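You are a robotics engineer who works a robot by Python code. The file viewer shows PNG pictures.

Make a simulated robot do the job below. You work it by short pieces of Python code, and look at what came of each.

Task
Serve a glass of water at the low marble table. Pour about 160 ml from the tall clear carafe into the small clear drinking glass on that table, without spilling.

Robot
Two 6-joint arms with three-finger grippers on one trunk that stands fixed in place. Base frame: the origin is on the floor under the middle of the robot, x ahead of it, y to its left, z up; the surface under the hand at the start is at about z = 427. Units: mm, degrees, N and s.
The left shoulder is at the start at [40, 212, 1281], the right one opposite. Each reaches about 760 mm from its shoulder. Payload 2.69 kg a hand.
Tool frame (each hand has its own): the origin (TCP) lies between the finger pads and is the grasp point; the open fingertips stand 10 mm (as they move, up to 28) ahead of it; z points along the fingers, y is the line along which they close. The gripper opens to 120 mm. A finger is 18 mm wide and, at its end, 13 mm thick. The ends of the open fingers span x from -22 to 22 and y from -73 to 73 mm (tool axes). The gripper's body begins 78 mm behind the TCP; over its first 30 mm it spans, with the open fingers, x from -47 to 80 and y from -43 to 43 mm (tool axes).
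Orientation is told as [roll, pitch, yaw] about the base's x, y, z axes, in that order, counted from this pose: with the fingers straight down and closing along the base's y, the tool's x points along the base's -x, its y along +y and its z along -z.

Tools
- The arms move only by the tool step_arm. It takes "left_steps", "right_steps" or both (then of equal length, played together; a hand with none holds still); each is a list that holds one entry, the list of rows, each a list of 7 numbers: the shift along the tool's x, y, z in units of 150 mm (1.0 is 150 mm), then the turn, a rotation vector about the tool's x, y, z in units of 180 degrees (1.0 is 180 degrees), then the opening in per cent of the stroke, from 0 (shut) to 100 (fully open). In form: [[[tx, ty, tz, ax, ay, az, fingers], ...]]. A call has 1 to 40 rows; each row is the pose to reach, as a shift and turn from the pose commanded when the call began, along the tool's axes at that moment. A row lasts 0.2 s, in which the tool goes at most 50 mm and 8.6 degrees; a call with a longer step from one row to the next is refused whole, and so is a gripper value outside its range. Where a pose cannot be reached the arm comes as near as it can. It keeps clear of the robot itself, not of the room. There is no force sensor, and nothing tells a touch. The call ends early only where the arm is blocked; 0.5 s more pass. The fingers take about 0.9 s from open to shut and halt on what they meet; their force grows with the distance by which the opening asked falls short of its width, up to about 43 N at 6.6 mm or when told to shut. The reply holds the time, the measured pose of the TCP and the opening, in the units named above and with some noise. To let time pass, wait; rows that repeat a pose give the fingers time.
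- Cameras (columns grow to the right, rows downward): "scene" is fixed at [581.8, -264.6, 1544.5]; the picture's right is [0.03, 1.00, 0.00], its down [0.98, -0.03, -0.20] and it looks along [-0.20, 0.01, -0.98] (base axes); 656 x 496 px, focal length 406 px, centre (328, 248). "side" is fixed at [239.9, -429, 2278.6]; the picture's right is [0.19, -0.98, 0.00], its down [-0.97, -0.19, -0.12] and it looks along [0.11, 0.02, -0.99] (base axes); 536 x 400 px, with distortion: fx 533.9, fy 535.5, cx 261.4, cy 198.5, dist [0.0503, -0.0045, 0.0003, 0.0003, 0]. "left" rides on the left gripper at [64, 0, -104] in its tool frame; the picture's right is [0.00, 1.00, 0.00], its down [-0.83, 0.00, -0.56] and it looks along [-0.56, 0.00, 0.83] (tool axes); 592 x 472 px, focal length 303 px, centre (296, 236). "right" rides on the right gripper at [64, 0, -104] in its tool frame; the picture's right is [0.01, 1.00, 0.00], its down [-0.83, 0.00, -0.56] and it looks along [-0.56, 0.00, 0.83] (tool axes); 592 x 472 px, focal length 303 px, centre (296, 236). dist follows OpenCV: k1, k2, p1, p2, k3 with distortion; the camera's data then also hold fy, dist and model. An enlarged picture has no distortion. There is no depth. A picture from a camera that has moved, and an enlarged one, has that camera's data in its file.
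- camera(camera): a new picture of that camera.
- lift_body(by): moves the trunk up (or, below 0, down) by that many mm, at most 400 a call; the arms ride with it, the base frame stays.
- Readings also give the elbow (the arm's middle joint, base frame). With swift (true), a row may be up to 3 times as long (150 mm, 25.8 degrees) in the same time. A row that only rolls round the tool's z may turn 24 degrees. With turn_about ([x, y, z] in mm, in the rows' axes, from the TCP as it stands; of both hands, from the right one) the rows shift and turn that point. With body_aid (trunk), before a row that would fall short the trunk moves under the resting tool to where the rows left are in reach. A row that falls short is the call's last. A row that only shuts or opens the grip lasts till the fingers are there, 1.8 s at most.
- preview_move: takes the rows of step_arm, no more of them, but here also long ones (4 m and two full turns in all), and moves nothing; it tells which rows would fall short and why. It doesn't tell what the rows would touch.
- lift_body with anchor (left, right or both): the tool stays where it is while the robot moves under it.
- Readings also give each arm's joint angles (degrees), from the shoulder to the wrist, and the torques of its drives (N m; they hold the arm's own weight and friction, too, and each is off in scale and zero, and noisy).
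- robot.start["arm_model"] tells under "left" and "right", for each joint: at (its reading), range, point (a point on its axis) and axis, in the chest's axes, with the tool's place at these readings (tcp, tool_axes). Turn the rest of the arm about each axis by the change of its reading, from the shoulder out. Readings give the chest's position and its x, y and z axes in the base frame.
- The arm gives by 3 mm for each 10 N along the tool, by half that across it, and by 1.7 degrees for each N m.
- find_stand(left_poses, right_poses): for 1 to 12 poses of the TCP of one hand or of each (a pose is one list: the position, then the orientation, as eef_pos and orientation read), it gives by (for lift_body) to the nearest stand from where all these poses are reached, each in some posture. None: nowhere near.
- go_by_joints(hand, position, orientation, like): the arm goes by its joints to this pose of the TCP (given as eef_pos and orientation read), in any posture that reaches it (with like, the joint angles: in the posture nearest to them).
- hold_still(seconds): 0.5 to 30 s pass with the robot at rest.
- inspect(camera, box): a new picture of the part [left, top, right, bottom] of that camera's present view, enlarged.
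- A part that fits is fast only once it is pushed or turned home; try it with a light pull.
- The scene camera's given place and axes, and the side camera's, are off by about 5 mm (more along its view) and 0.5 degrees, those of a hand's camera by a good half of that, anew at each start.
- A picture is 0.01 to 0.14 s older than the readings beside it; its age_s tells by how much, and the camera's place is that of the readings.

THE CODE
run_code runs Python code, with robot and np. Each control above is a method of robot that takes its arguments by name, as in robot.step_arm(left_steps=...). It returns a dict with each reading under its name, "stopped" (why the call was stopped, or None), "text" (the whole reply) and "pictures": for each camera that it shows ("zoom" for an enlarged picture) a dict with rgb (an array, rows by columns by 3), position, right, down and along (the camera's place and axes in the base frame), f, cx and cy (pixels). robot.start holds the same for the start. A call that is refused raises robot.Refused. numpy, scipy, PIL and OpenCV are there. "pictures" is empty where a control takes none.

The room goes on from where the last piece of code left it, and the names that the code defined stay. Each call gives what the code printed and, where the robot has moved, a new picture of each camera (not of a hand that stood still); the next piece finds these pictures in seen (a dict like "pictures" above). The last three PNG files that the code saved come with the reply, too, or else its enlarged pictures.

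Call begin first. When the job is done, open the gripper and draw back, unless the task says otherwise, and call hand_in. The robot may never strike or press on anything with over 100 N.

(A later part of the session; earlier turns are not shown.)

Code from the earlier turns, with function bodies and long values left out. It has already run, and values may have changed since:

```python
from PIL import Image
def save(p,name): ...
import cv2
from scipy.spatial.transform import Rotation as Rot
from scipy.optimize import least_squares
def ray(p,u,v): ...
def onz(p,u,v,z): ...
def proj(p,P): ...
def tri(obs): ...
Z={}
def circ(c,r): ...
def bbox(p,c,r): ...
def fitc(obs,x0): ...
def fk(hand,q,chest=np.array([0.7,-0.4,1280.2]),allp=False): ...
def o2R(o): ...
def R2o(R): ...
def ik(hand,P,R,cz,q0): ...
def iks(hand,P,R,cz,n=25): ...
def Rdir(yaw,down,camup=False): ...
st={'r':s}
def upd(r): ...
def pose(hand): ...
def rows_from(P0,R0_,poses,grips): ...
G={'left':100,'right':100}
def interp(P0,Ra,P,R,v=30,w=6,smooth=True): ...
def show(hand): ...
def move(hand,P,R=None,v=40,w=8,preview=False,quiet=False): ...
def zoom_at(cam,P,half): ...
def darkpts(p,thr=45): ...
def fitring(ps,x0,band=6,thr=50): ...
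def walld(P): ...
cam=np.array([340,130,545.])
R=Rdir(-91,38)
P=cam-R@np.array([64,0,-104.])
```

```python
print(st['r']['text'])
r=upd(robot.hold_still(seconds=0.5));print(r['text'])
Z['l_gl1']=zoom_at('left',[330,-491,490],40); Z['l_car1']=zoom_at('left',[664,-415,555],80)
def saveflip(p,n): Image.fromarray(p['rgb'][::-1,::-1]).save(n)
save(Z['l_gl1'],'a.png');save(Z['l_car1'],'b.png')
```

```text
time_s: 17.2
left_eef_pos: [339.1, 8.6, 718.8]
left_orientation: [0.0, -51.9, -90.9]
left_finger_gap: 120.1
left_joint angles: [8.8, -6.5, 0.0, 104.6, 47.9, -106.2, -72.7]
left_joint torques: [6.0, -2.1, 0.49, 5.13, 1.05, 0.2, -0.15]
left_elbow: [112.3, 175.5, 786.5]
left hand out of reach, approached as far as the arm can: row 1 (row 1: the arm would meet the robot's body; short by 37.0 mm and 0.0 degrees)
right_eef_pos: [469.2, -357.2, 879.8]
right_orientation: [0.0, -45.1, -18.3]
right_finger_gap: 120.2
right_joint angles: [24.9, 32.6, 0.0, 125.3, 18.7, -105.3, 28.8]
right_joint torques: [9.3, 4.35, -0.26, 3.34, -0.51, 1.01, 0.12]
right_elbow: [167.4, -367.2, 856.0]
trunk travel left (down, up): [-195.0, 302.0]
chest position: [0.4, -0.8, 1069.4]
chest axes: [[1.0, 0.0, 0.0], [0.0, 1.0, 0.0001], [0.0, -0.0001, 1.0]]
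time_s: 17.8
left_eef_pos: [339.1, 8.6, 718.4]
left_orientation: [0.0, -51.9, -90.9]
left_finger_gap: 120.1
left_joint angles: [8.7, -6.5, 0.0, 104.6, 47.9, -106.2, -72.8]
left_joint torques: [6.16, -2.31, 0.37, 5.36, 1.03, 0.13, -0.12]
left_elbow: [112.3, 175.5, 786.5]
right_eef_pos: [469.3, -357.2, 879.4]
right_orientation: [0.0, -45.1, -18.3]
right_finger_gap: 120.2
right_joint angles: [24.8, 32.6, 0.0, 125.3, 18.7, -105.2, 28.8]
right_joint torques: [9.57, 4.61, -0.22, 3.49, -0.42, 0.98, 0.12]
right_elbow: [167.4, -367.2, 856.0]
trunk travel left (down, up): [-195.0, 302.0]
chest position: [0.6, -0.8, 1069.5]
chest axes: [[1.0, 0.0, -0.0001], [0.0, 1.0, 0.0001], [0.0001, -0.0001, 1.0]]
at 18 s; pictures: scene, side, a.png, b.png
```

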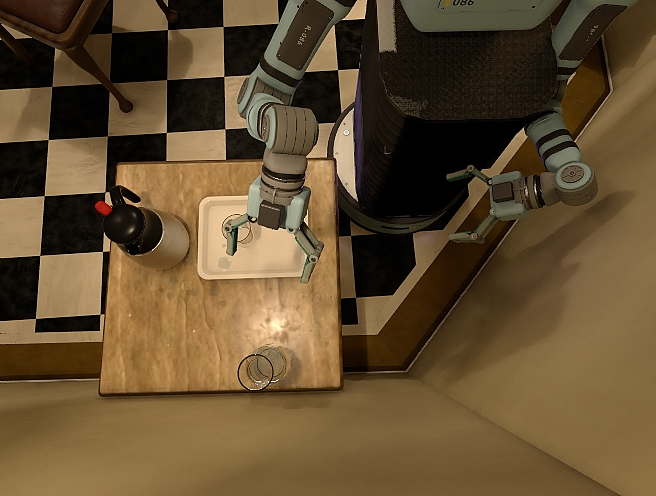

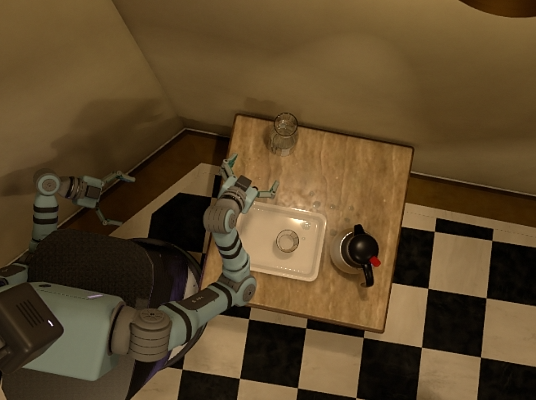

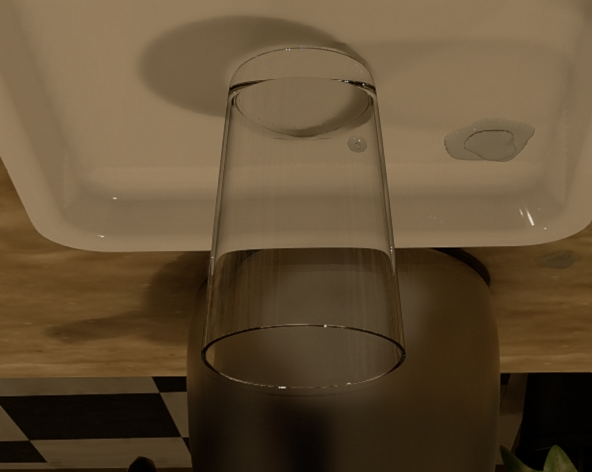

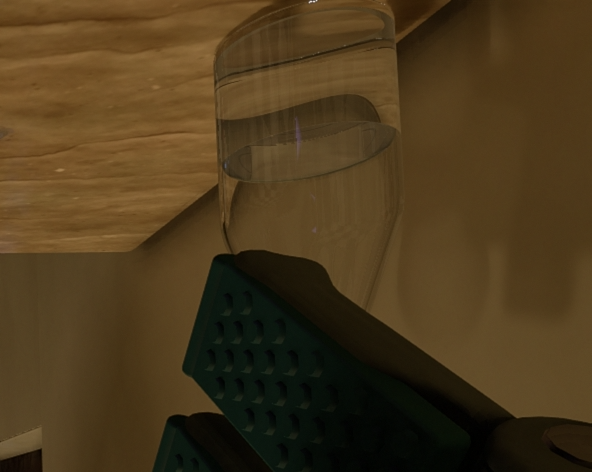

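```python
def pl(P,R): return [*map(float,P),*map(float,R2o(R))]
rp=pl([664,-415,532],Rdir(-18,20))
print(robot.find_stand(right_poses=[rp])['text'])
for cam in [(340,130,700),(400,130,620),(440,110,560),(440,110,620),(470,80,560),(470,80,620),(400,150,700),(430,130,700)]:
    for dn in [35,45]:
        yaw=np.degrees(np.arctan2(-491-cam[1],330-cam[0]))
        R=Rdir(yaw,dn); P=np.array(cam)-R@np.array([64,0,-104.])
        q,e=ik('left',P,R,880,[12,-10,0,90,30,-100,-80])
        print(cam,dn,P,q,round(e,1),walld(fk('left',q,np.array([0,0,880]),True)[2][3:]), robot.find_stand(left_poses=[pl(P,R)],right_poses=[rp])['text'][:100])
```

```text
by: None
(340, 130, 700) 35 [338.    8.1 692.8] [  22.5   -2.1    0.   122.7   69.  -115.   -40. ] 19.1 [230.2 186.7 124.2 159.9] by: None
(340, 130, 700) 45 [338.1  11.2 671.7] [  19.4   -1.3    0.   123.2   63.7 -115.   -45.1] 43.9 [236.6 191.9 126.4 159. ] by: None
(400, 130, 620) 35 [386.3   8.9 612.8] [  25.8   -4.7    0.    98.    57.6 -113.9  -64.3] 0.0 [231.1 181.   92.1 129.5] by: None
(400, 130, 620) 45 [386.7  12.  591.7] [  24.6   -7.5    0.    98.5   46.2 -115.   -68.9] 13.4 [245.9 196.3 105.6 138.3] by: None
(440, 110, 560) 35 [418.1  -9.9 552.8] [  30.7   -6.6    0.    74.3   51.3 -105.4  -82.2] 0.0 [225.3 177.1  79.3 118.3] by: None
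(440, 110, 560) 45 [418.6  -6.9 531.7] [  30.4  -10.     0.    76.2   38.2 -107.2  -83.4] 0.0 [240.  193.6  98.  131.7] by: None
(440, 110, 620) 35 [418.1  -9.9 612.8] [  33.9   -7.3    0.    83.3   54.2 -112.5  -71.6] 0.0 [219.7 171.1  79.3 118.3] by: None
(440, 110, 620) 45 [418.6  -6.9 591.7] [  33.7  -10.7    0.    84.2   41.1 -115.   -74.8] 3.6 [234.3 187.4  96.8 130.6] by: None
(470, 80, 560) 35 [441.  -38.4 552.8] [  39.3   -9.7    0.    58.2   48.1 -101.5  -88.5] 0.0 [216.8 174.   81.1 121.4] by: None
(470, 80, 560) 45 [441.7 -35.4 531.7] [  38.6  -12.7    0.    60.5   35.8 -102.1  -88.3] 0.0 [230.9 190.1 100.4 135.2] by: None
(470, 80, 620) 35 [441.  -38.4 612.8] [  41.2  -10.6    0.    68.8   50.2 -109.2  -78.1] 0.0 [216.1 171.3  81.1 121.4] by: None
(470, 80, 620) 45 [441.7 -35.4 591.7] [  41.   -13.9    0.    70.4   37.4 -111.3  -79.9] 0.0 [230.3 187.8 100.4 135.2] by: None
(400, 150, 700) 35 [386.8  28.8 692.8] [  32.3    1.4    0.   105.7   71.4 -115.   -48.8] 14.0 [189.1 142.5  72.9 110.5] by: None
(400, 150, 700) 45 [387.1  31.9 671.7] [  29.3    1.1    0.   107.4   64.3 -115.   -53.4] 37.4 [198.7 151.6  80.  113.8] by: None
(430, 130, 700) 35 [410.6   9.6 692.8] [  37.2   -2.8    0.    95.1   66.4 -115.   -55.8] 16.1 [193.1 145.2  66.7 105.6] by: None
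(430, 130, 700) 45 [411.1  12.7 671.7] [  35.1   -4.2    0.    95.7   57.6 -115.   -60.8] 37.5 [203.9 155.8  75.2 110. ] by: None
at 18 s; pictures: scene, side
```

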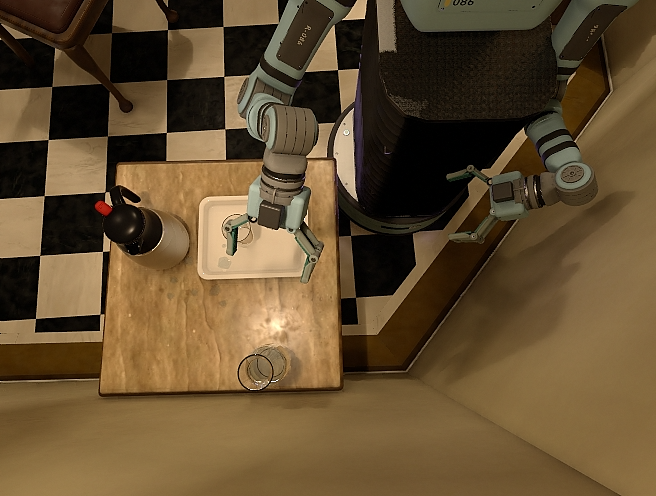

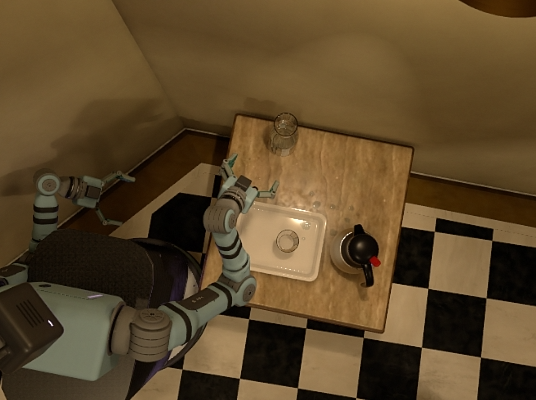

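```python
for z in [520,540,560,620]:
  for dn in [10,20,30]:
    out=[]
    for yaw in [-30,-18,-8,5]:
        t=robot.find_stand(right_poses=[pl([664,-415,z],Rdir(yaw,dn))])
        out.append(t.get('by'))
    print(z,dn,out)
print(t)
```

```text
520 10 [None, None, None, None]
520 20 [None, None, None, None]
520 30 [None, None, None, None]
540 10 [None, None, None, None]
540 20 [None, None, None, None]
540 30 [None, None, None, None]
560 10 [None, None, None, None]
560 20 [None, None, None, None]
560 30 [None, None, None, None]
620 10 [None, None, None, None]
620 20 [None, None, None, None]
620 30 [None, None, None, None]
{'stopped': None, 'text': 'by: None', 'by': None, 'pictures': {}}
at 18 s; pictures: scene, side
```

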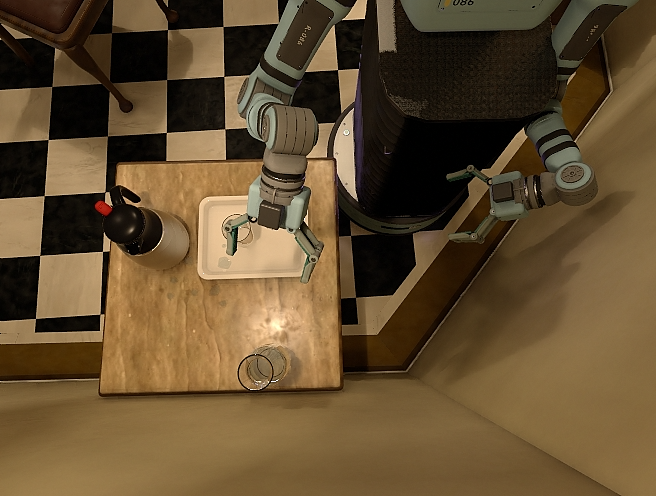

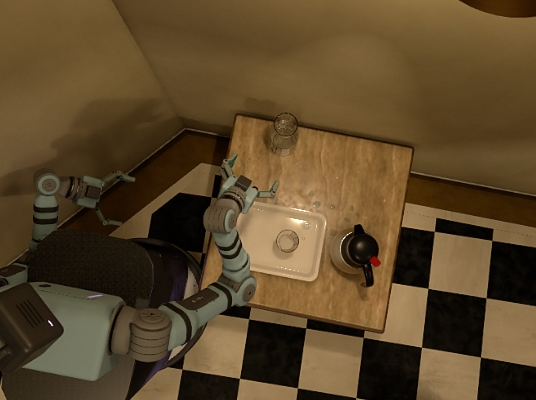

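```python
print(tri([(seen['scene'],400,118),(seen['side'],152,297)]),tri([(seen['scene'],528,112),(seen['side'],140,243)]))
cz=st['r']['chest position'][2]
cam=np.array([430,105,545.+cz-880]);R=Rdir(-90,42);P=cam-R@np.array([64,0,-104.])
q,e=ik('left',P,R,cz,st['r']['left_joint angles']);print(P,q,e,walld(fk('left',q,np.array([0,0,cz]),True)[2][3:]))
move('left',P,R,preview=True)
```

```text
(array([ 71.3, -95.8, 614.3]), [array([-10.1,   0.7]), array([-8. , -1.9])]) (array([ 270.9,  -71.4, 1048.7]), [array([-63.5, -21.6]), array([-28.4, -24.9])])
[430.  -15.1 712.5] [ 26.2 -10.    0.   79.1  39.5 -98.9 -77.1] 3.27913702913557e-13 [251.4 204.5 107.1 138.3]
every row is in reach
at 18 s; pictures: scene, side
```

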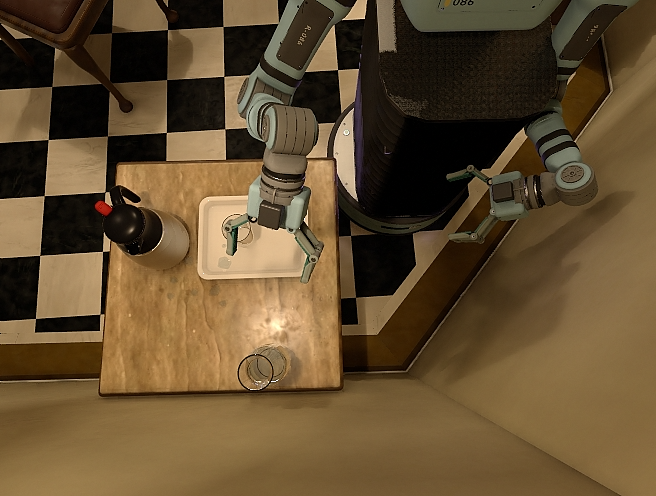

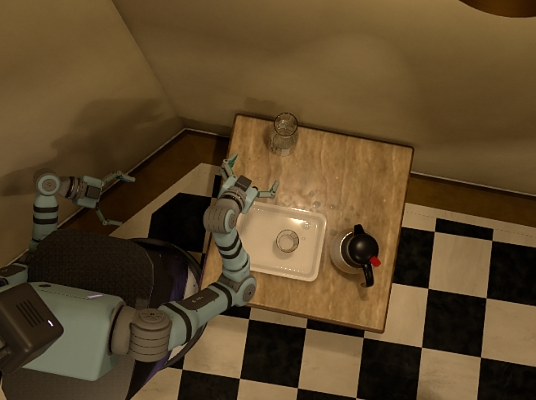

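```python
move('left',P,R,v=20,w=4)
for z in [520,540,560,620]:
  for dn in [10,20,30]:
    print(z,dn,[robot.find_stand(right_poses=[pl([664,-415,z],Rdir(yaw,dn))]).get('by') for yaw in [-30,-18,-8]])
```

```text
left t 19.8 [430.6, -15.6, 713.4] [-0.6, -48.1, -90.0] gap 120.1 q [26.7, -9.9, 0.0, 78.5, 39.8, -99.2, -77.1] elb [193.7, 159.9, 821.5] chest 1069.4
520 10 [None, None, None]
520 20 [None, None, None]
520 30 [None, None, None]
540 10 [None, None, None]
540 20 [None, None, None]
540 30 [None, None, None]
560 10 [None, None, None]
560 20 [None, None, None]
560 30 [None, None, None]
620 10 [None, None, None]
620 20 [None, None, None]
620 30 [None, None, None]
at 20 s; pictures: scene, left, side
```

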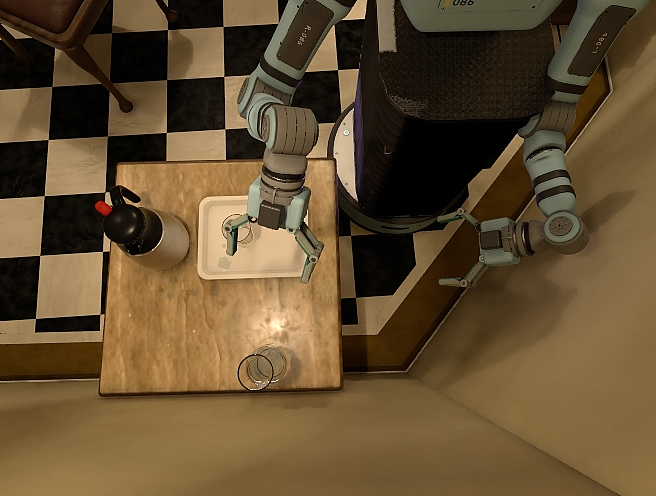

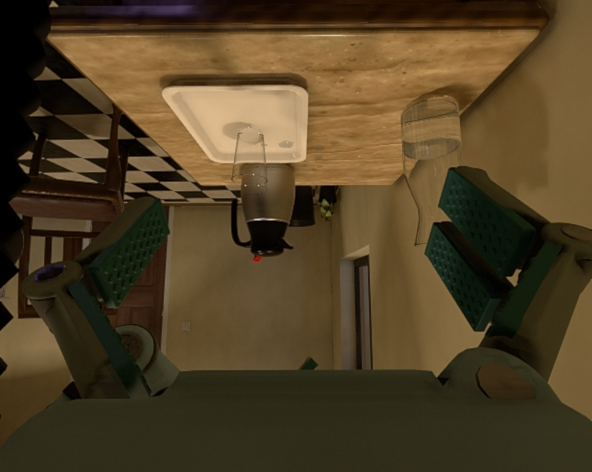

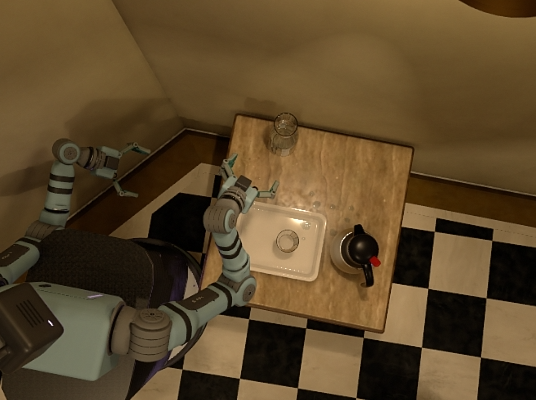

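```python
P0,Ra=pose('right')
for dz in [0,-200,-300,-400,-450,-500]:
    print(dz,robot.find_stand(right_poses=[pl(P0+[0,0,dz],Ra)]).get('by'))
for z in [540,600,660,720,780]:
    print(z,[robot.find_stand(right_poses=[pl([x,-415,z],Rdir(-18,20))]).get('by') for x in [500,550,600,630,664]])
print(pl([664,-415,540],Rdir(-18,20)))
```

```text
0 0.0
-200 0.0
-300 -100.0
-400 -100.0
-450 -100.0
-500 None
540 [-100.0, -100.0, None, None, None]
600 [-100.0, -100.0, -100.0, None, None]
660 [-100.0, -100.0, -100.0, -100.0, -100.0]
720 [0.0, -100.0, -100.0, -100.0, -100.0]
780 [0.0, 0.0, -100.0, -100.0, -100.0]
[664.0, -415.0, 540.0, -1.5902773407317584e-15, -70.0, -18.0]
at 20 s; pictures: scene, side
```

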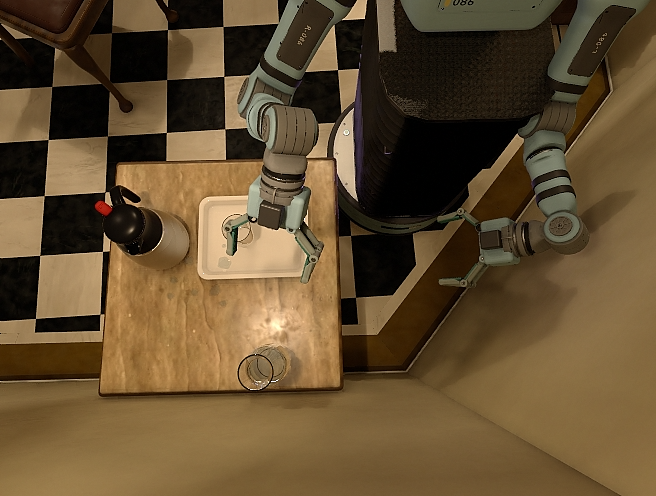

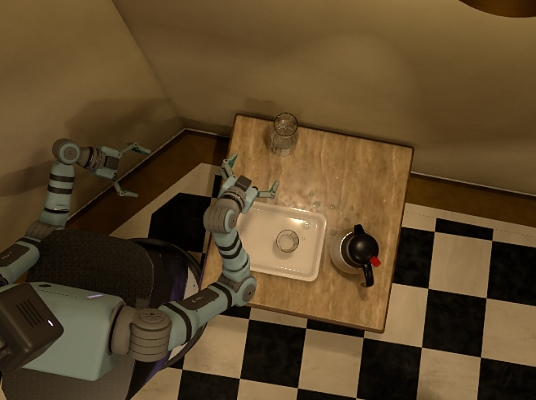

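```python
Z['l_gl2']=zoom_at('left',[330,-491,490],40)
Z['r_car3']=zoom_at('right',[664,-415,660],60)
r=upd(robot.lift_body(by=-192));print(r['text'])
```

```text
time_s: 21.4
left_eef_pos: [429.2, -15.0, 625.9]
left_orientation: [-0.5, -48.1, -90.0]
left_finger_gap: 120.1
left_joint angles: [26.6, -9.8, 0.0, 78.6, 39.8, -99.1, -77.1]
left_joint torques: [9.14, -2.48, 0.48, 5.26, 1.07, 0.12, -0.13]
left_elbow: [195.4, 162.4, 735.0]
left hand out of reach, approached as far as the arm can: row 1 (row 1: the arm would meet the robot's body; short by 106.0 mm and 0.0 degrees)
right_eef_pos: [469.3, -356.3, 791.0]
right_orientation: [0.0, -45.1, -18.3]
right_finger_gap: 120.2
right_joint angles: [25.1, 32.6, 0.0, 125.3, 18.8, -105.5, 28.7]
right_joint torques: [9.63, 4.65, -0.16, 3.19, -0.51, 1.02, 0.1]
right_elbow: [170.9, -369.6, 772.0]
trunk travel left (down, up): [-109.0, 389.0]
chest position: [0.4, 0.4, 980.4]
chest axes: [[1.0, 0.0, -0.0001], [0.0, 1.0, 0.0001], [0.0001, -0.0001, 1.0]]
at 21 s; pictures: scene, right, left, side, 193_zoom.png, 195_zoom.png
```

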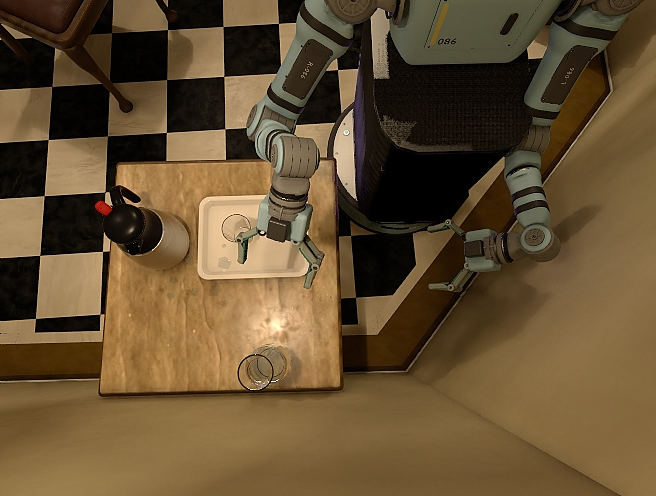

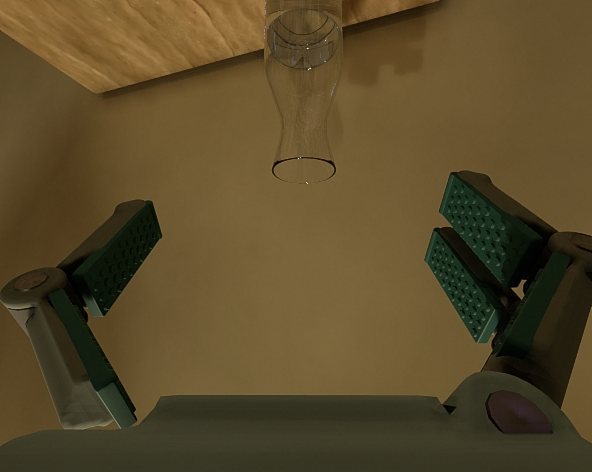

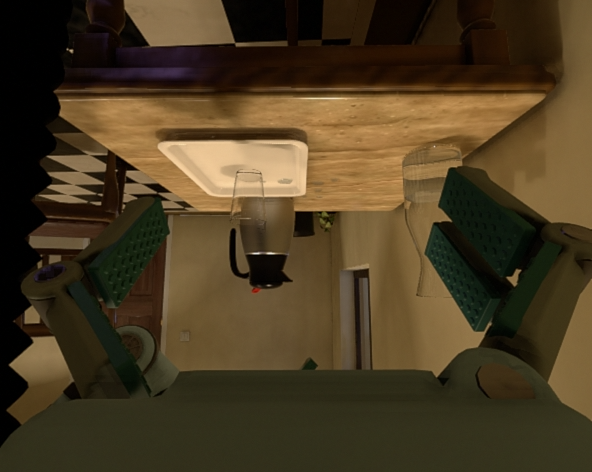

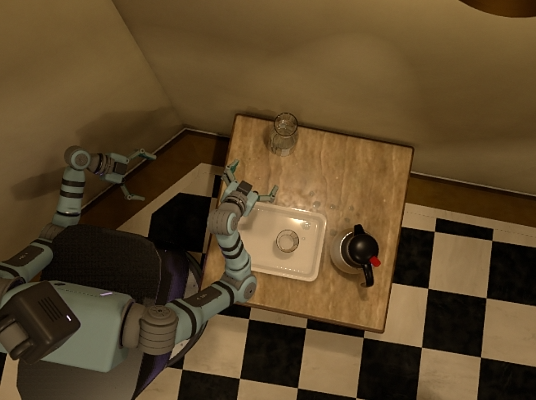

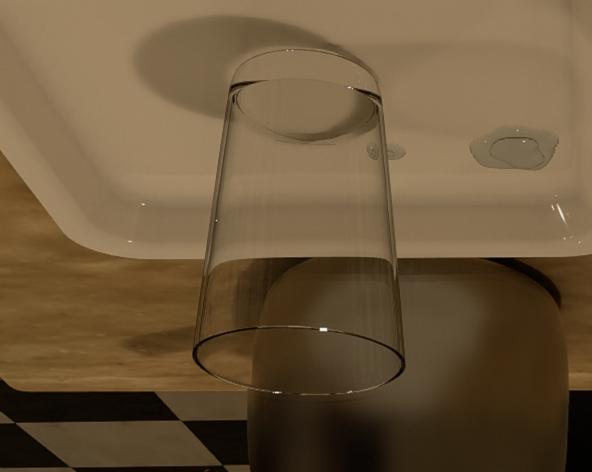

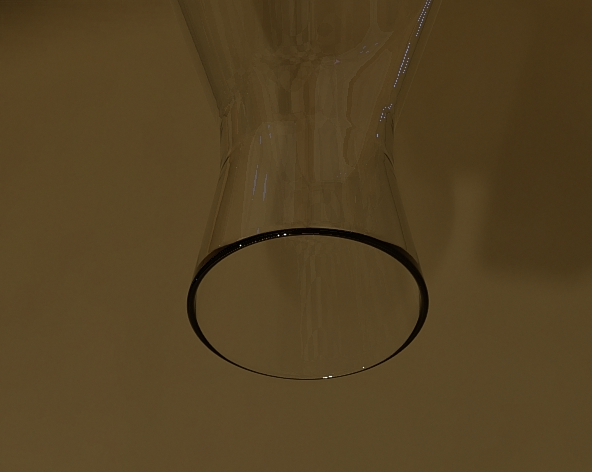

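```python
Z['r_car4']=zoom_at('right',[664,-415,560],100)
Z['l_gl3']=zoom_at('left',[330,-491,490],40)
cz=st['r']['chest position'][2]
R=Rdir(-70,35); W=np.array([350,208,665.+cz-880]); P=W+220*R[:,2]
q,e=ik('left',P,R,cz,st['r']['left_joint angles']);print(P,q,e,walld(fk('left',q,np.array([0,0,cz]),True)[2][3:]))
move('left',P,R,preview=True)
save(Z['r_car4'],'a.png');save(Z['l_gl3'],'b.png')
```

```text
[411.6  38.7 639.2] [ 10.1  -0.8   0.  103.1  49.6 -88.3 -59.9] 2.089338812465186e-12 [263.2 210.7 113.6 135.9]
left hand would fall short: row 2, 3, 4, 5 (row 2: the arm would meet the robot's body; short by 16.0 mm and 6.0 degrees; the last pose is in reach with the trunk moved by 100.0 mm; with body_aid the robot looks for a place from which the rows are in reach)
at 21 s; pictures: scene, side, a.png, b.png
```

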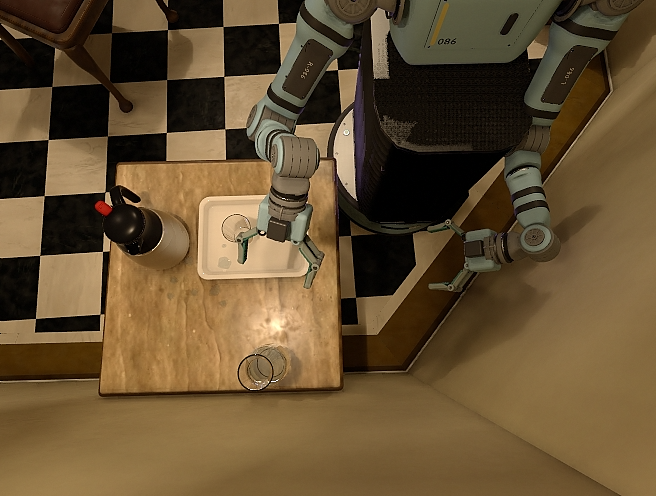

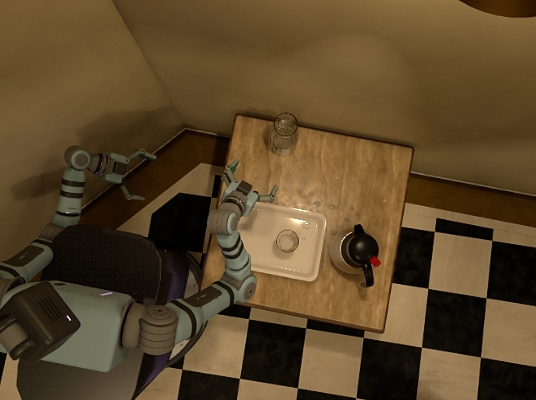

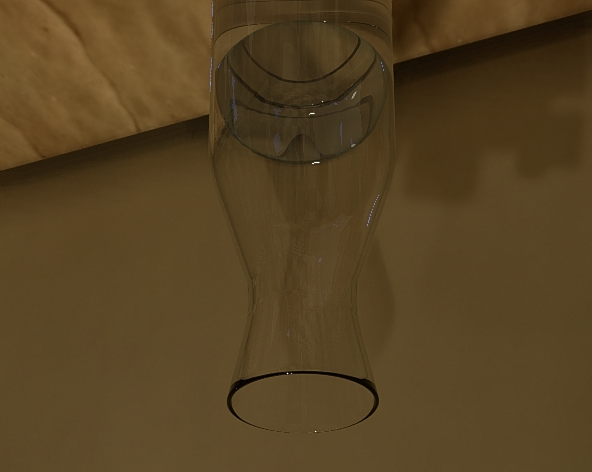

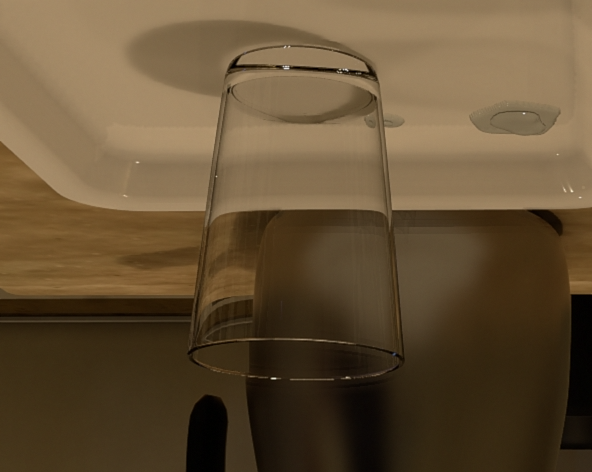

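```python
P0,Ra=pose('left'); W0=P0-220*Ra[:,2]
def pv(hand,P,R,n=8):
    P0,Ra=pose(hand); rv=Rot.from_matrix(Ra.T@R).as_rotvec()
    ps=[(P0+(np.array(P)-P0)*t,Ra@Rot.from_rotvec(rv*t).as_matrix()) for t in np.linspace(0,1,n+1)[1:]]
    return robot.preview_move(**{hand+'_steps':[rows_from(P0,Ra,ps,[G[hand]]*n)]})['text'][:170]
for d in [(30,0,0),(-30,0,0),(0,30,0),(0,-30,0),(0,0,30),(0,0,-30),(0,0,100),(-30,30,0),(-30,30,60)]:
    print(d,pv('left',P0+d,Ra))
for yaw,dn in [(-70,42),(-110,42),(-90,60),(-90,25)]:
    R=Rdir(yaw,dn); print(yaw,dn,pv('left',W0+220*R[:,2],R))
```

```text
(30, 0, 0) every row is in reach
(-30, 0, 0) left hand would fall short: row 3, 4, 5, 6, 7, 8 (row 3: the arm would meet the robot's body; short by 4.0 mm and 0.0 degrees; the last pose is in reach with the trunk mo
(0, 30, 0) every row is in reach
(0, -30, 0) left hand would fall short: row 6, 7, 8 (row 6: the arm would meet the robot's body; short by 4.0 mm and 0.0 degrees; the last pose is in reach with the trunk moved by 10
(0, 0, 30) every row is in reach
(0, 0, -30) every row is in reach
(0, 0, 100) every row is in reach
(-30, 30, 0) left hand would fall short: row 3, 4, 5, 6, 7, 8 (row 3: the arm would meet the robot's body; short by 6.0 mm and 0.0 degrees; the last pose is in reach with the trunk mo
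(-30, 30, 60) left hand would fall short: row 4, 5, 6, 7, 8 (row 4: the arm would meet the robot's body; short by 7.0 mm and 0.0 degrees; the last pose is in reach with the trunk moved
-70 42 every row is in reach
-110 42 every row is in reach
-90 60 every row is in reach
-90 25 every row is in reach
at 21 s; pictures: scene, side
```

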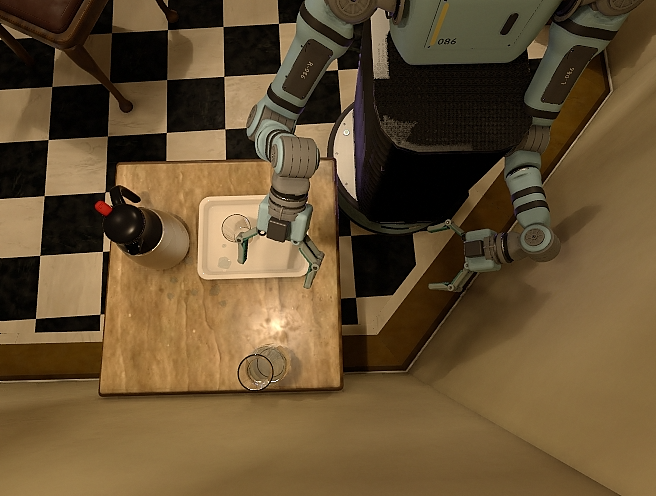

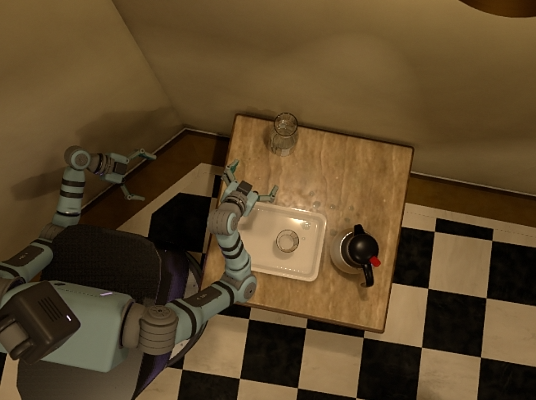

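```python
R=Rdir(-70,40); W=np.array([455,122,905.]); P=W+220*R[:,2]
q,e=ik('left',P,R,cz,st['r']['left_joint angles']);print(P,q,e,walld(fk('left',q,np.array([0,0,cz]),True)[2][3:]))
t=pv('left',P,R);print(t)
if t.startswith('every'):
    move('left',P,R,v=25,w=5)
    r=upd(robot.lift_body(by=-104));print(r['text'])
```

```text
[512.6 -36.4 763.6] [ 41.  -15.2   0.   85.3  31.9 -98.9 -49.3] 1.582305978778236e-13 [236.4 193.1 111.1 131.9]
every row is in reach
left t 23.7 [512.7, -35.6, 763.5] [0.3, -49.9, -69.9] gap 120.1 q [40.7, -15.3, 0.0, 85.2, 31.6, -98.4, -49.5] elb [245.2, 134.3, 784.3] chest 980.5
time_s: 25.6
left_eef_pos: [513.6, -36.2, 660.9]
left_orientation: [0.3, -49.9, -69.9]
left_finger_gap: 120.1
left_joint angles: [40.8, -15.3, 0.0, 85.1, 31.6, -98.3, -49.5]
left_joint torques: [10.75, -2.87, 0.45, 5.2, 0.81, 0.53, -0.14]
left_elbow: [247.0, 131.6, 681.1]
right_eef_pos: [467.4, -356.9, 688.5]
right_orientation: [0.1, -45.1, -18.3]
right_finger_gap: 120.2
right_joint angles: [25.0, 32.6, 0.0, 125.2, 18.8, -105.3, 28.8]
right_joint torques: [9.41, 4.45, -0.24, 3.32, -0.49, 1.02, 0.11]
right_elbow: [170.8, -372.1, 669.1]
trunk travel left (down, up): [-5.0, 493.0]
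chest position: [-0.2, -1.2, 879.4]
chest axes: [[1.0, 0.0, 0.0001], [0.0, 1.0, 0.0001], [-0.0001, -0.0001, 1.0]]
at 26 s; pictures: scene, right, left, side
```

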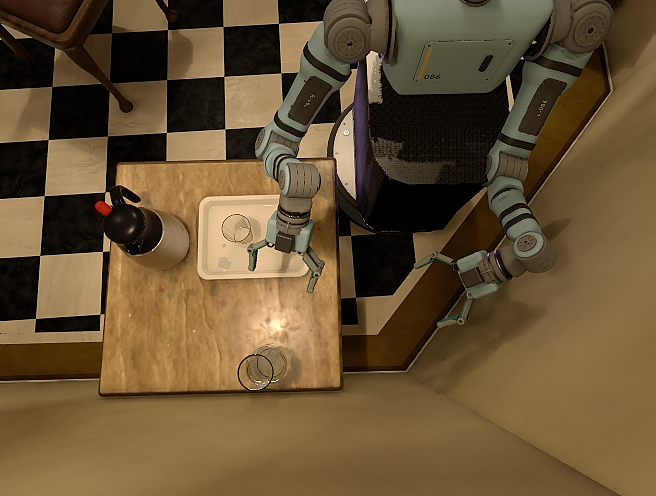

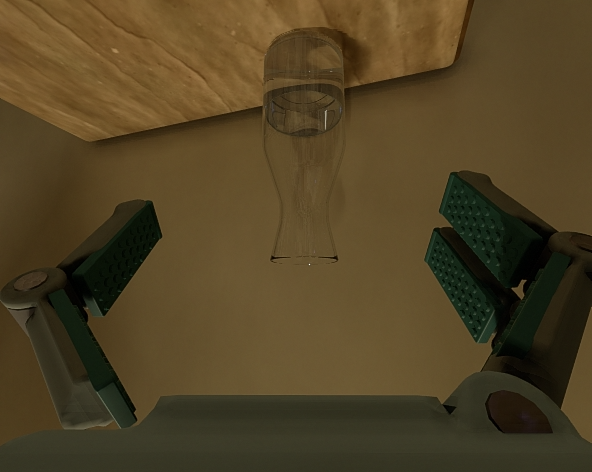

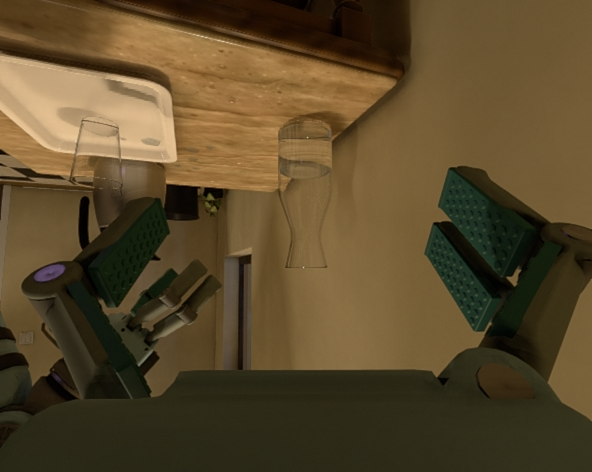

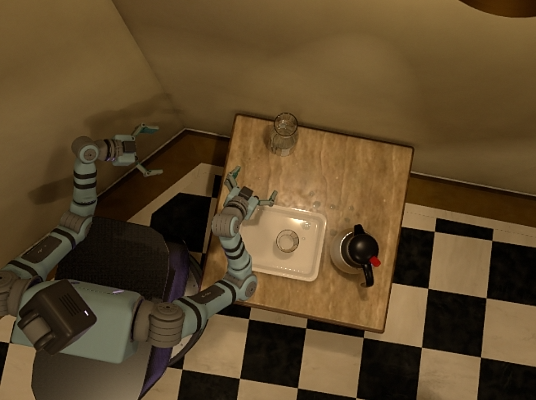

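```python
upd(robot.hold_still(seconds=0.5))
Z['l_car5']=zoom_at('left',[664,-415,560],82)
Z['r_car5']=zoom_at('right',[664,-415,575],130)
Z['r_car5b']=zoom_at('right',[664,-415,500],65)
def enh(p,n,k=2,gain=2.0):
    im=np.clip(p['rgb'].astype(float)*gain,0,255).astype(np.uint8)
    Image.fromarray(cv2.resize(im,None,fx=k,fy=k,interpolation=cv2.INTER_CUBIC)).save(n)
enh(Z['l_car5'],'a.png');enh(Z['r_car5'],'b.png');enh(Z['r_car5b'],'c.png')
```

```text
at 26 s; pictures: scene, side, a.png, b.png, c.png
```

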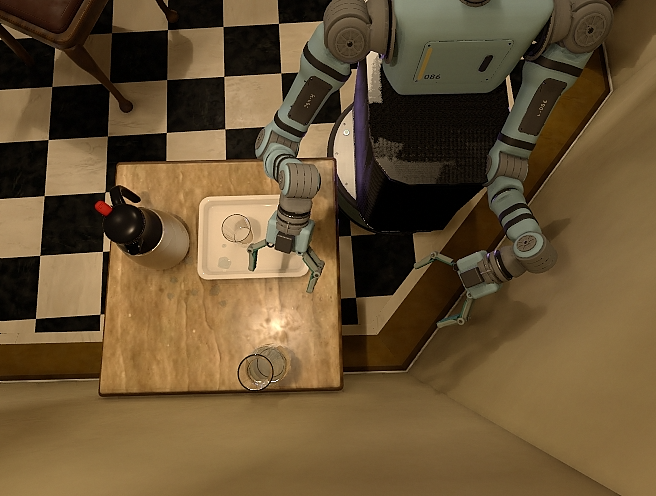

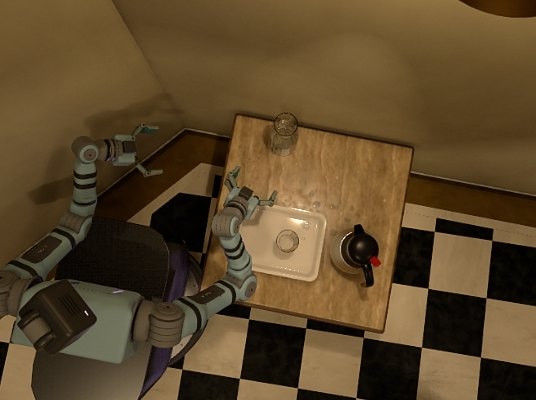

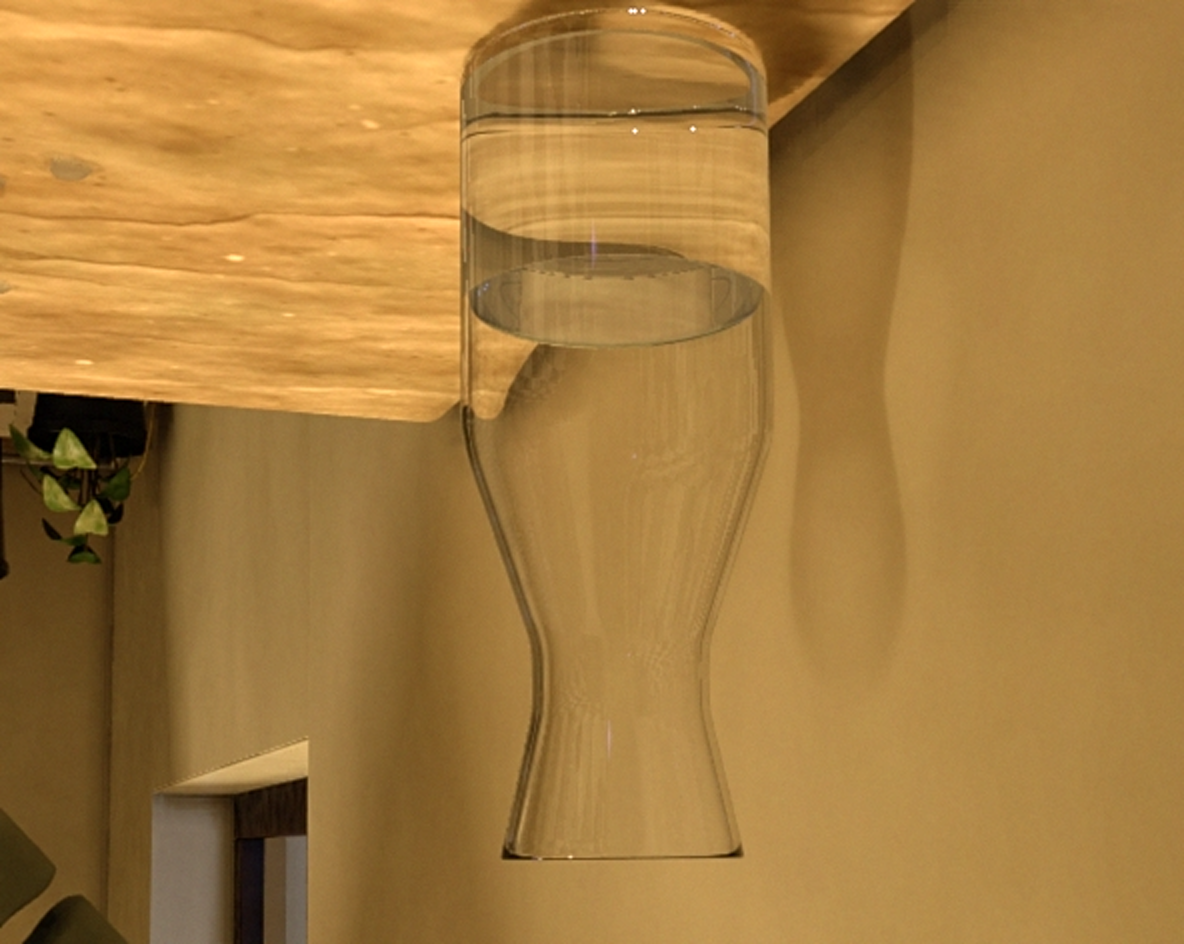

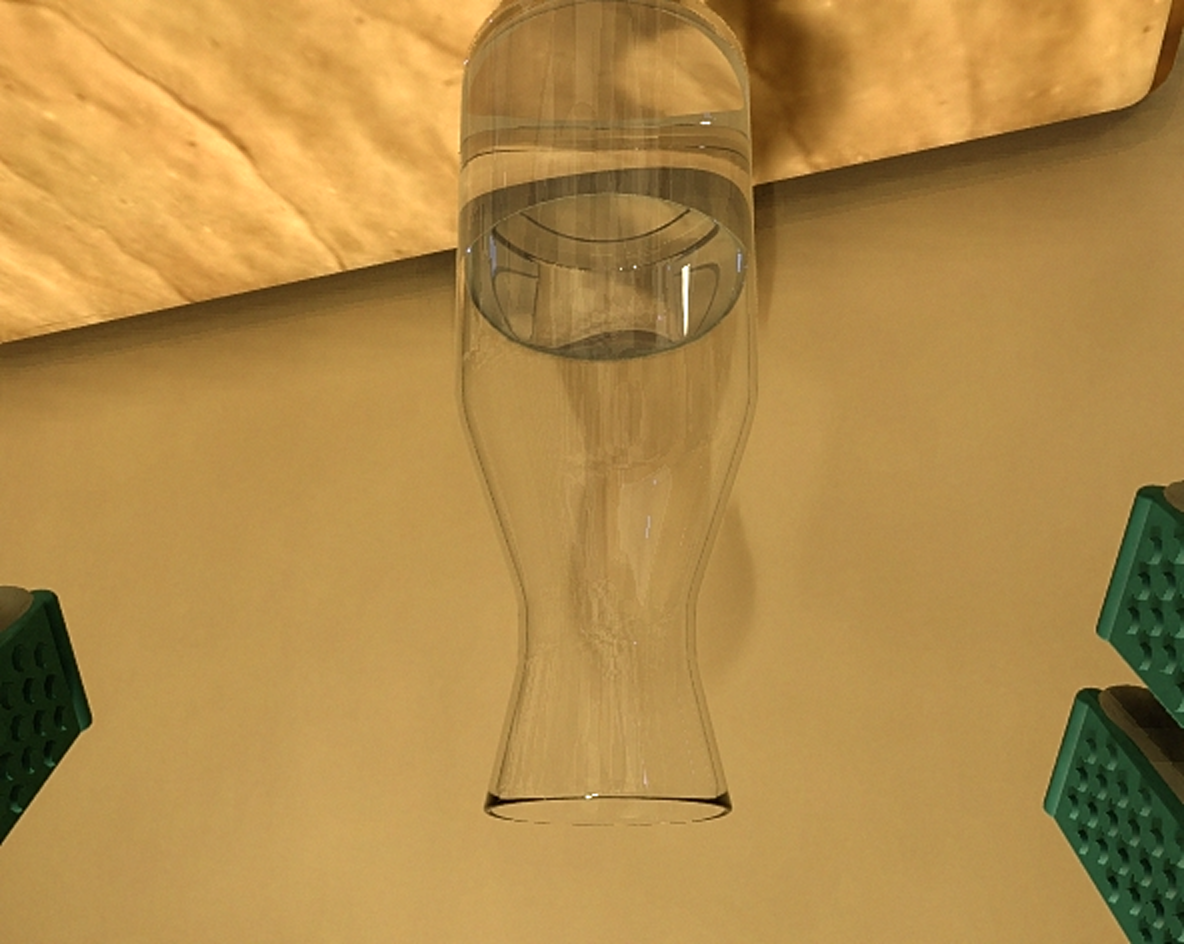

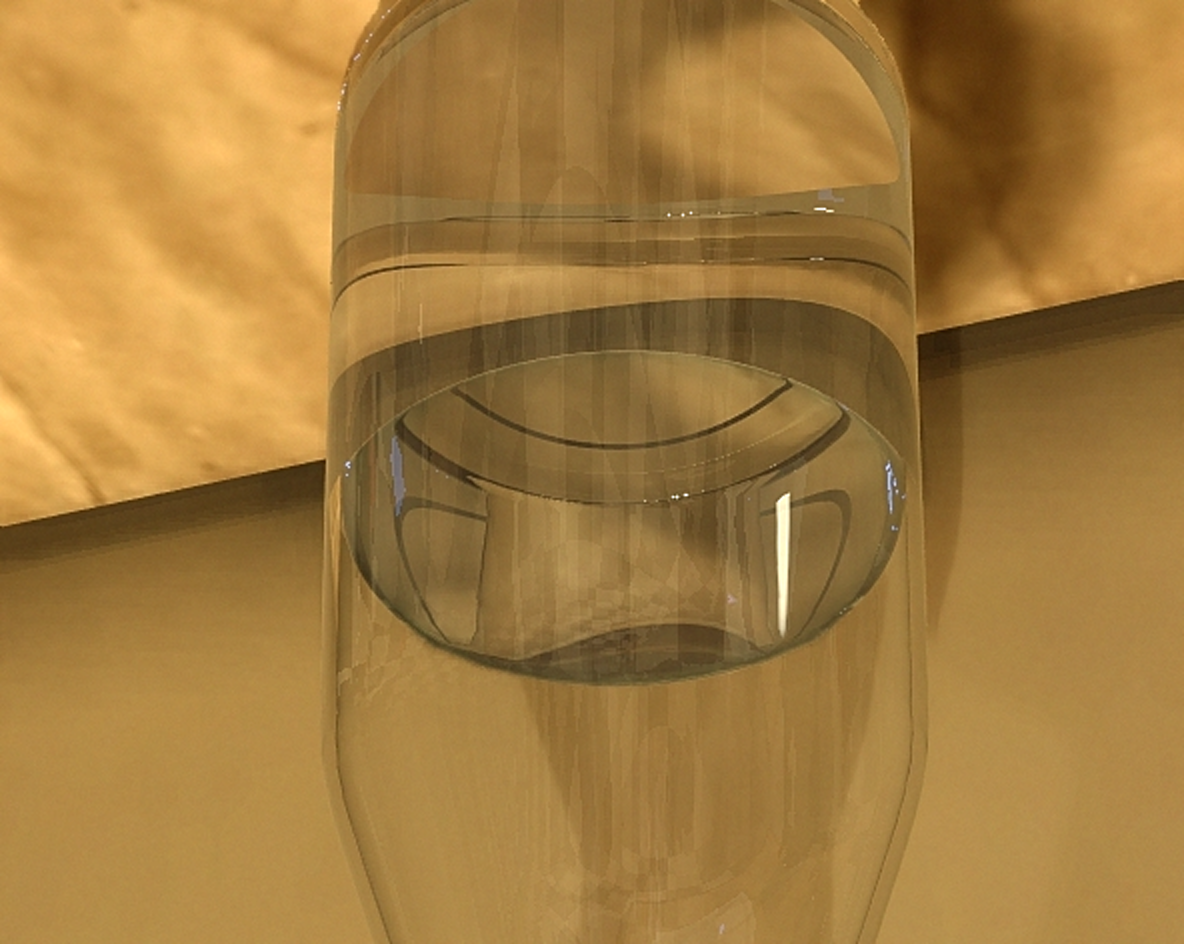

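```python
h=lambda b:[x/2 for x in b]
obsR=[(Z['r_car5'],h([484,733,795,826])),(Z['r_car3'],[187,429,228,380]),(Z['r_car4'],[226,380,371,433]),(Z['r_car2'],[244,373,341,431]),(Z['r_car'],[220,360,327,417])]
xr,res=fitc(obsR,[664,-415,682,37]);print(xr,res)
xa,res=fitc(obsR+[(Z['l_car5'],h([502,744,854,860]))],[664,-415,682,37]);print(xa,res)
def sil(p,u,v,c):
    o,d=ray(p,u,v); t=((c[:2]-o[:2])@d[:2])/(d[:2]@d[:2]); X=o+t*d
    return X[2],np.cross(d[:2]/np.linalg.norm(d[:2]),X[:2]-c[:2])
def silpair(p,a,b,c):
    z1,r1=sil(p,a[0]/2,a[1]/2,c);z2,r2=sil(p,b[0]/2,b[1]/2,c); return np.array([(z1+z2)/2,abs(r1-r2)/2,(r1+r2)/2])
print('right')
for a,b in [((461,100),(750,100)),((458,250),(755,250)),((455,385),(758,390)),((464,440),(749,440)),((492,525),(722,525)),((517,595),(697,595)),((518,660),(697,660)),((484,806),(733,806))]: print(silpair(Z['r_car5'],a,b,xa))
print('left')
for a,b in [((461,90),(767,90)),((461,300),(772,300)),((461,420),(773,420)),((472,475),(763,475)),((530,640),(713,640)),((531,705),(713,705)),((502,857),(744,857))]: print(silpair(Z['l_car5'],a,b,xa))
# water surface
def fitzr(p,b,c):
    f=lambda x:(bbox(p,[c[0]+x[2]*p['right'][0],c[1]+x[2]*p['right'][1],x[0]],x[1])-np.array(b))
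    r=least_squares(f,[500,40,0]);return r.x,r.fun
print(fitzr(Z['r_car5b'],h([341,906,351,686]),xa),fitzr(Z['l_car5'],h([469,766,254,347]),xa))
for v in [5,30]:
    o,d=ray(Z['l_car5'],615/2,v/2); t=(np.hypot(*(xa[:2]-o[:2]))-44)/np.hypot(*d[:2]); print(o+t*d)
```

```text
[ 668.4 -413.1  681.3   36.9] [-1.9 -1.5  1.  -0.7  0.7  1.9 -2.5 -3.1  2.   0.2  2.7  1.5 -0.6  0.5  0.7 -0.3 -2.8 -2.1  2.4  1.3]
[ 671.5 -413.7  679.2   37.2] [-1.3 -1.2 -2.3 -3.3  1.7  2.4 -2.2 -3.1  2.7  0.5  1.1  0.1 -1.5 -0.5  1.7  0.5 -4.  -3.3  2.6  1.5 -1.6  0.3  4.8  2.5]
right
[442.2  49.    0.5]
[498.2  48.9   0.6]
[546.7  48.6   0.4]
[564.1  45.3   0.4]
[591.5  36.1   0.5]
[613.8  28.    0.5]
[634.5  27.5   0.6]
[679.5  37.1   0.7]
left
[436.2  48.5  -0.2]
[504.5  48.6  -0.1]
[542.7  48.4  -0.3]
[559.9  45.   -0.3]
[610.9  28.1   0.6]
[630.9  27.8   0.5]
[677.   36.6   0.3]
(array([507. ,  46.5,   0.4]), array([-0.6,  0.6,  0.9, -1.2])) (array([504.5,  46.4,   0.3]), array([ 0.2, -0.2, -0.4,  0.5]))
[ 655.4 -372.7  428.3]
[ 655.3 -372.8  436. ]
at 26 s; pictures: none, as the robot has not moved
```

```python
CH=np.array([0,5,118,135,164,185,205,252.]);CR=np.array([44,48.5,48.5,45,36,28,27.6,37.])
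hh=np.arange(9.75,252,0.5); rin=np.interp(hh,CH,CR)-2.4
def vol_below(theta,L):
    t=np.radians(theta) # height = h cos t - s sin t, s toward the pouring side
    s0=np.clip((hh*np.cos(t)-L)/np.sin(t),-rin,rin)
    A=rin**2*np.arccos(s0/rin)-s0*np.sqrt(rin**2-s0**2)
    return A.sum()*0.5/1000, (A*hh).sum()/max(A.sum(),1e-6)
print('V0',np.pi*(rin[hh<78]**2).sum()*.5/1000)
for a in range(66,92,2):
    t=np.radians(a); low=hh*np.cos(t)-rin*np.sin(t)
    print(a,np.array(vol_below(a,low[-1])),np.array(vol_below(a,low.max())))
Z['l_gl5']=zoom_at('left',[330,-491,490],45)
enh(Z['l_gl3'],'a.png',gain=1.6);enh(Z['l_gl1'],'b.png',gain=1.6);enh(Z['l_gl5'],'c.png',gain=1.6)
```

```text
V0 457.343272448486
66 [923.4  82.8] [923.4  82.8]
68 [878.5  80.6] [878.5  80.6]
70 [823.5  78.4] [823.5  78.4]
72 [755.   76.6] [755.   76.6]
74 [675.2  75.3] [675.2  75.3]
76 [590.6  74.1] [590.6  74.1]
78 [504.6  73.2] [504.6  73.2]
80 [419.6  72.4] [435.9  73.2]
82 [337.   71.9] [377.  74.]
84 [258.2  71.5] [319.6  75.4]
86 [184.7  71.4] [264.4  77.4]
88 [118.3  71.8] [212.   80.5]
90 [61.6 73.7] [162.9  85.3]
at 26 s; pictures: a.png, b.png, c.png
```

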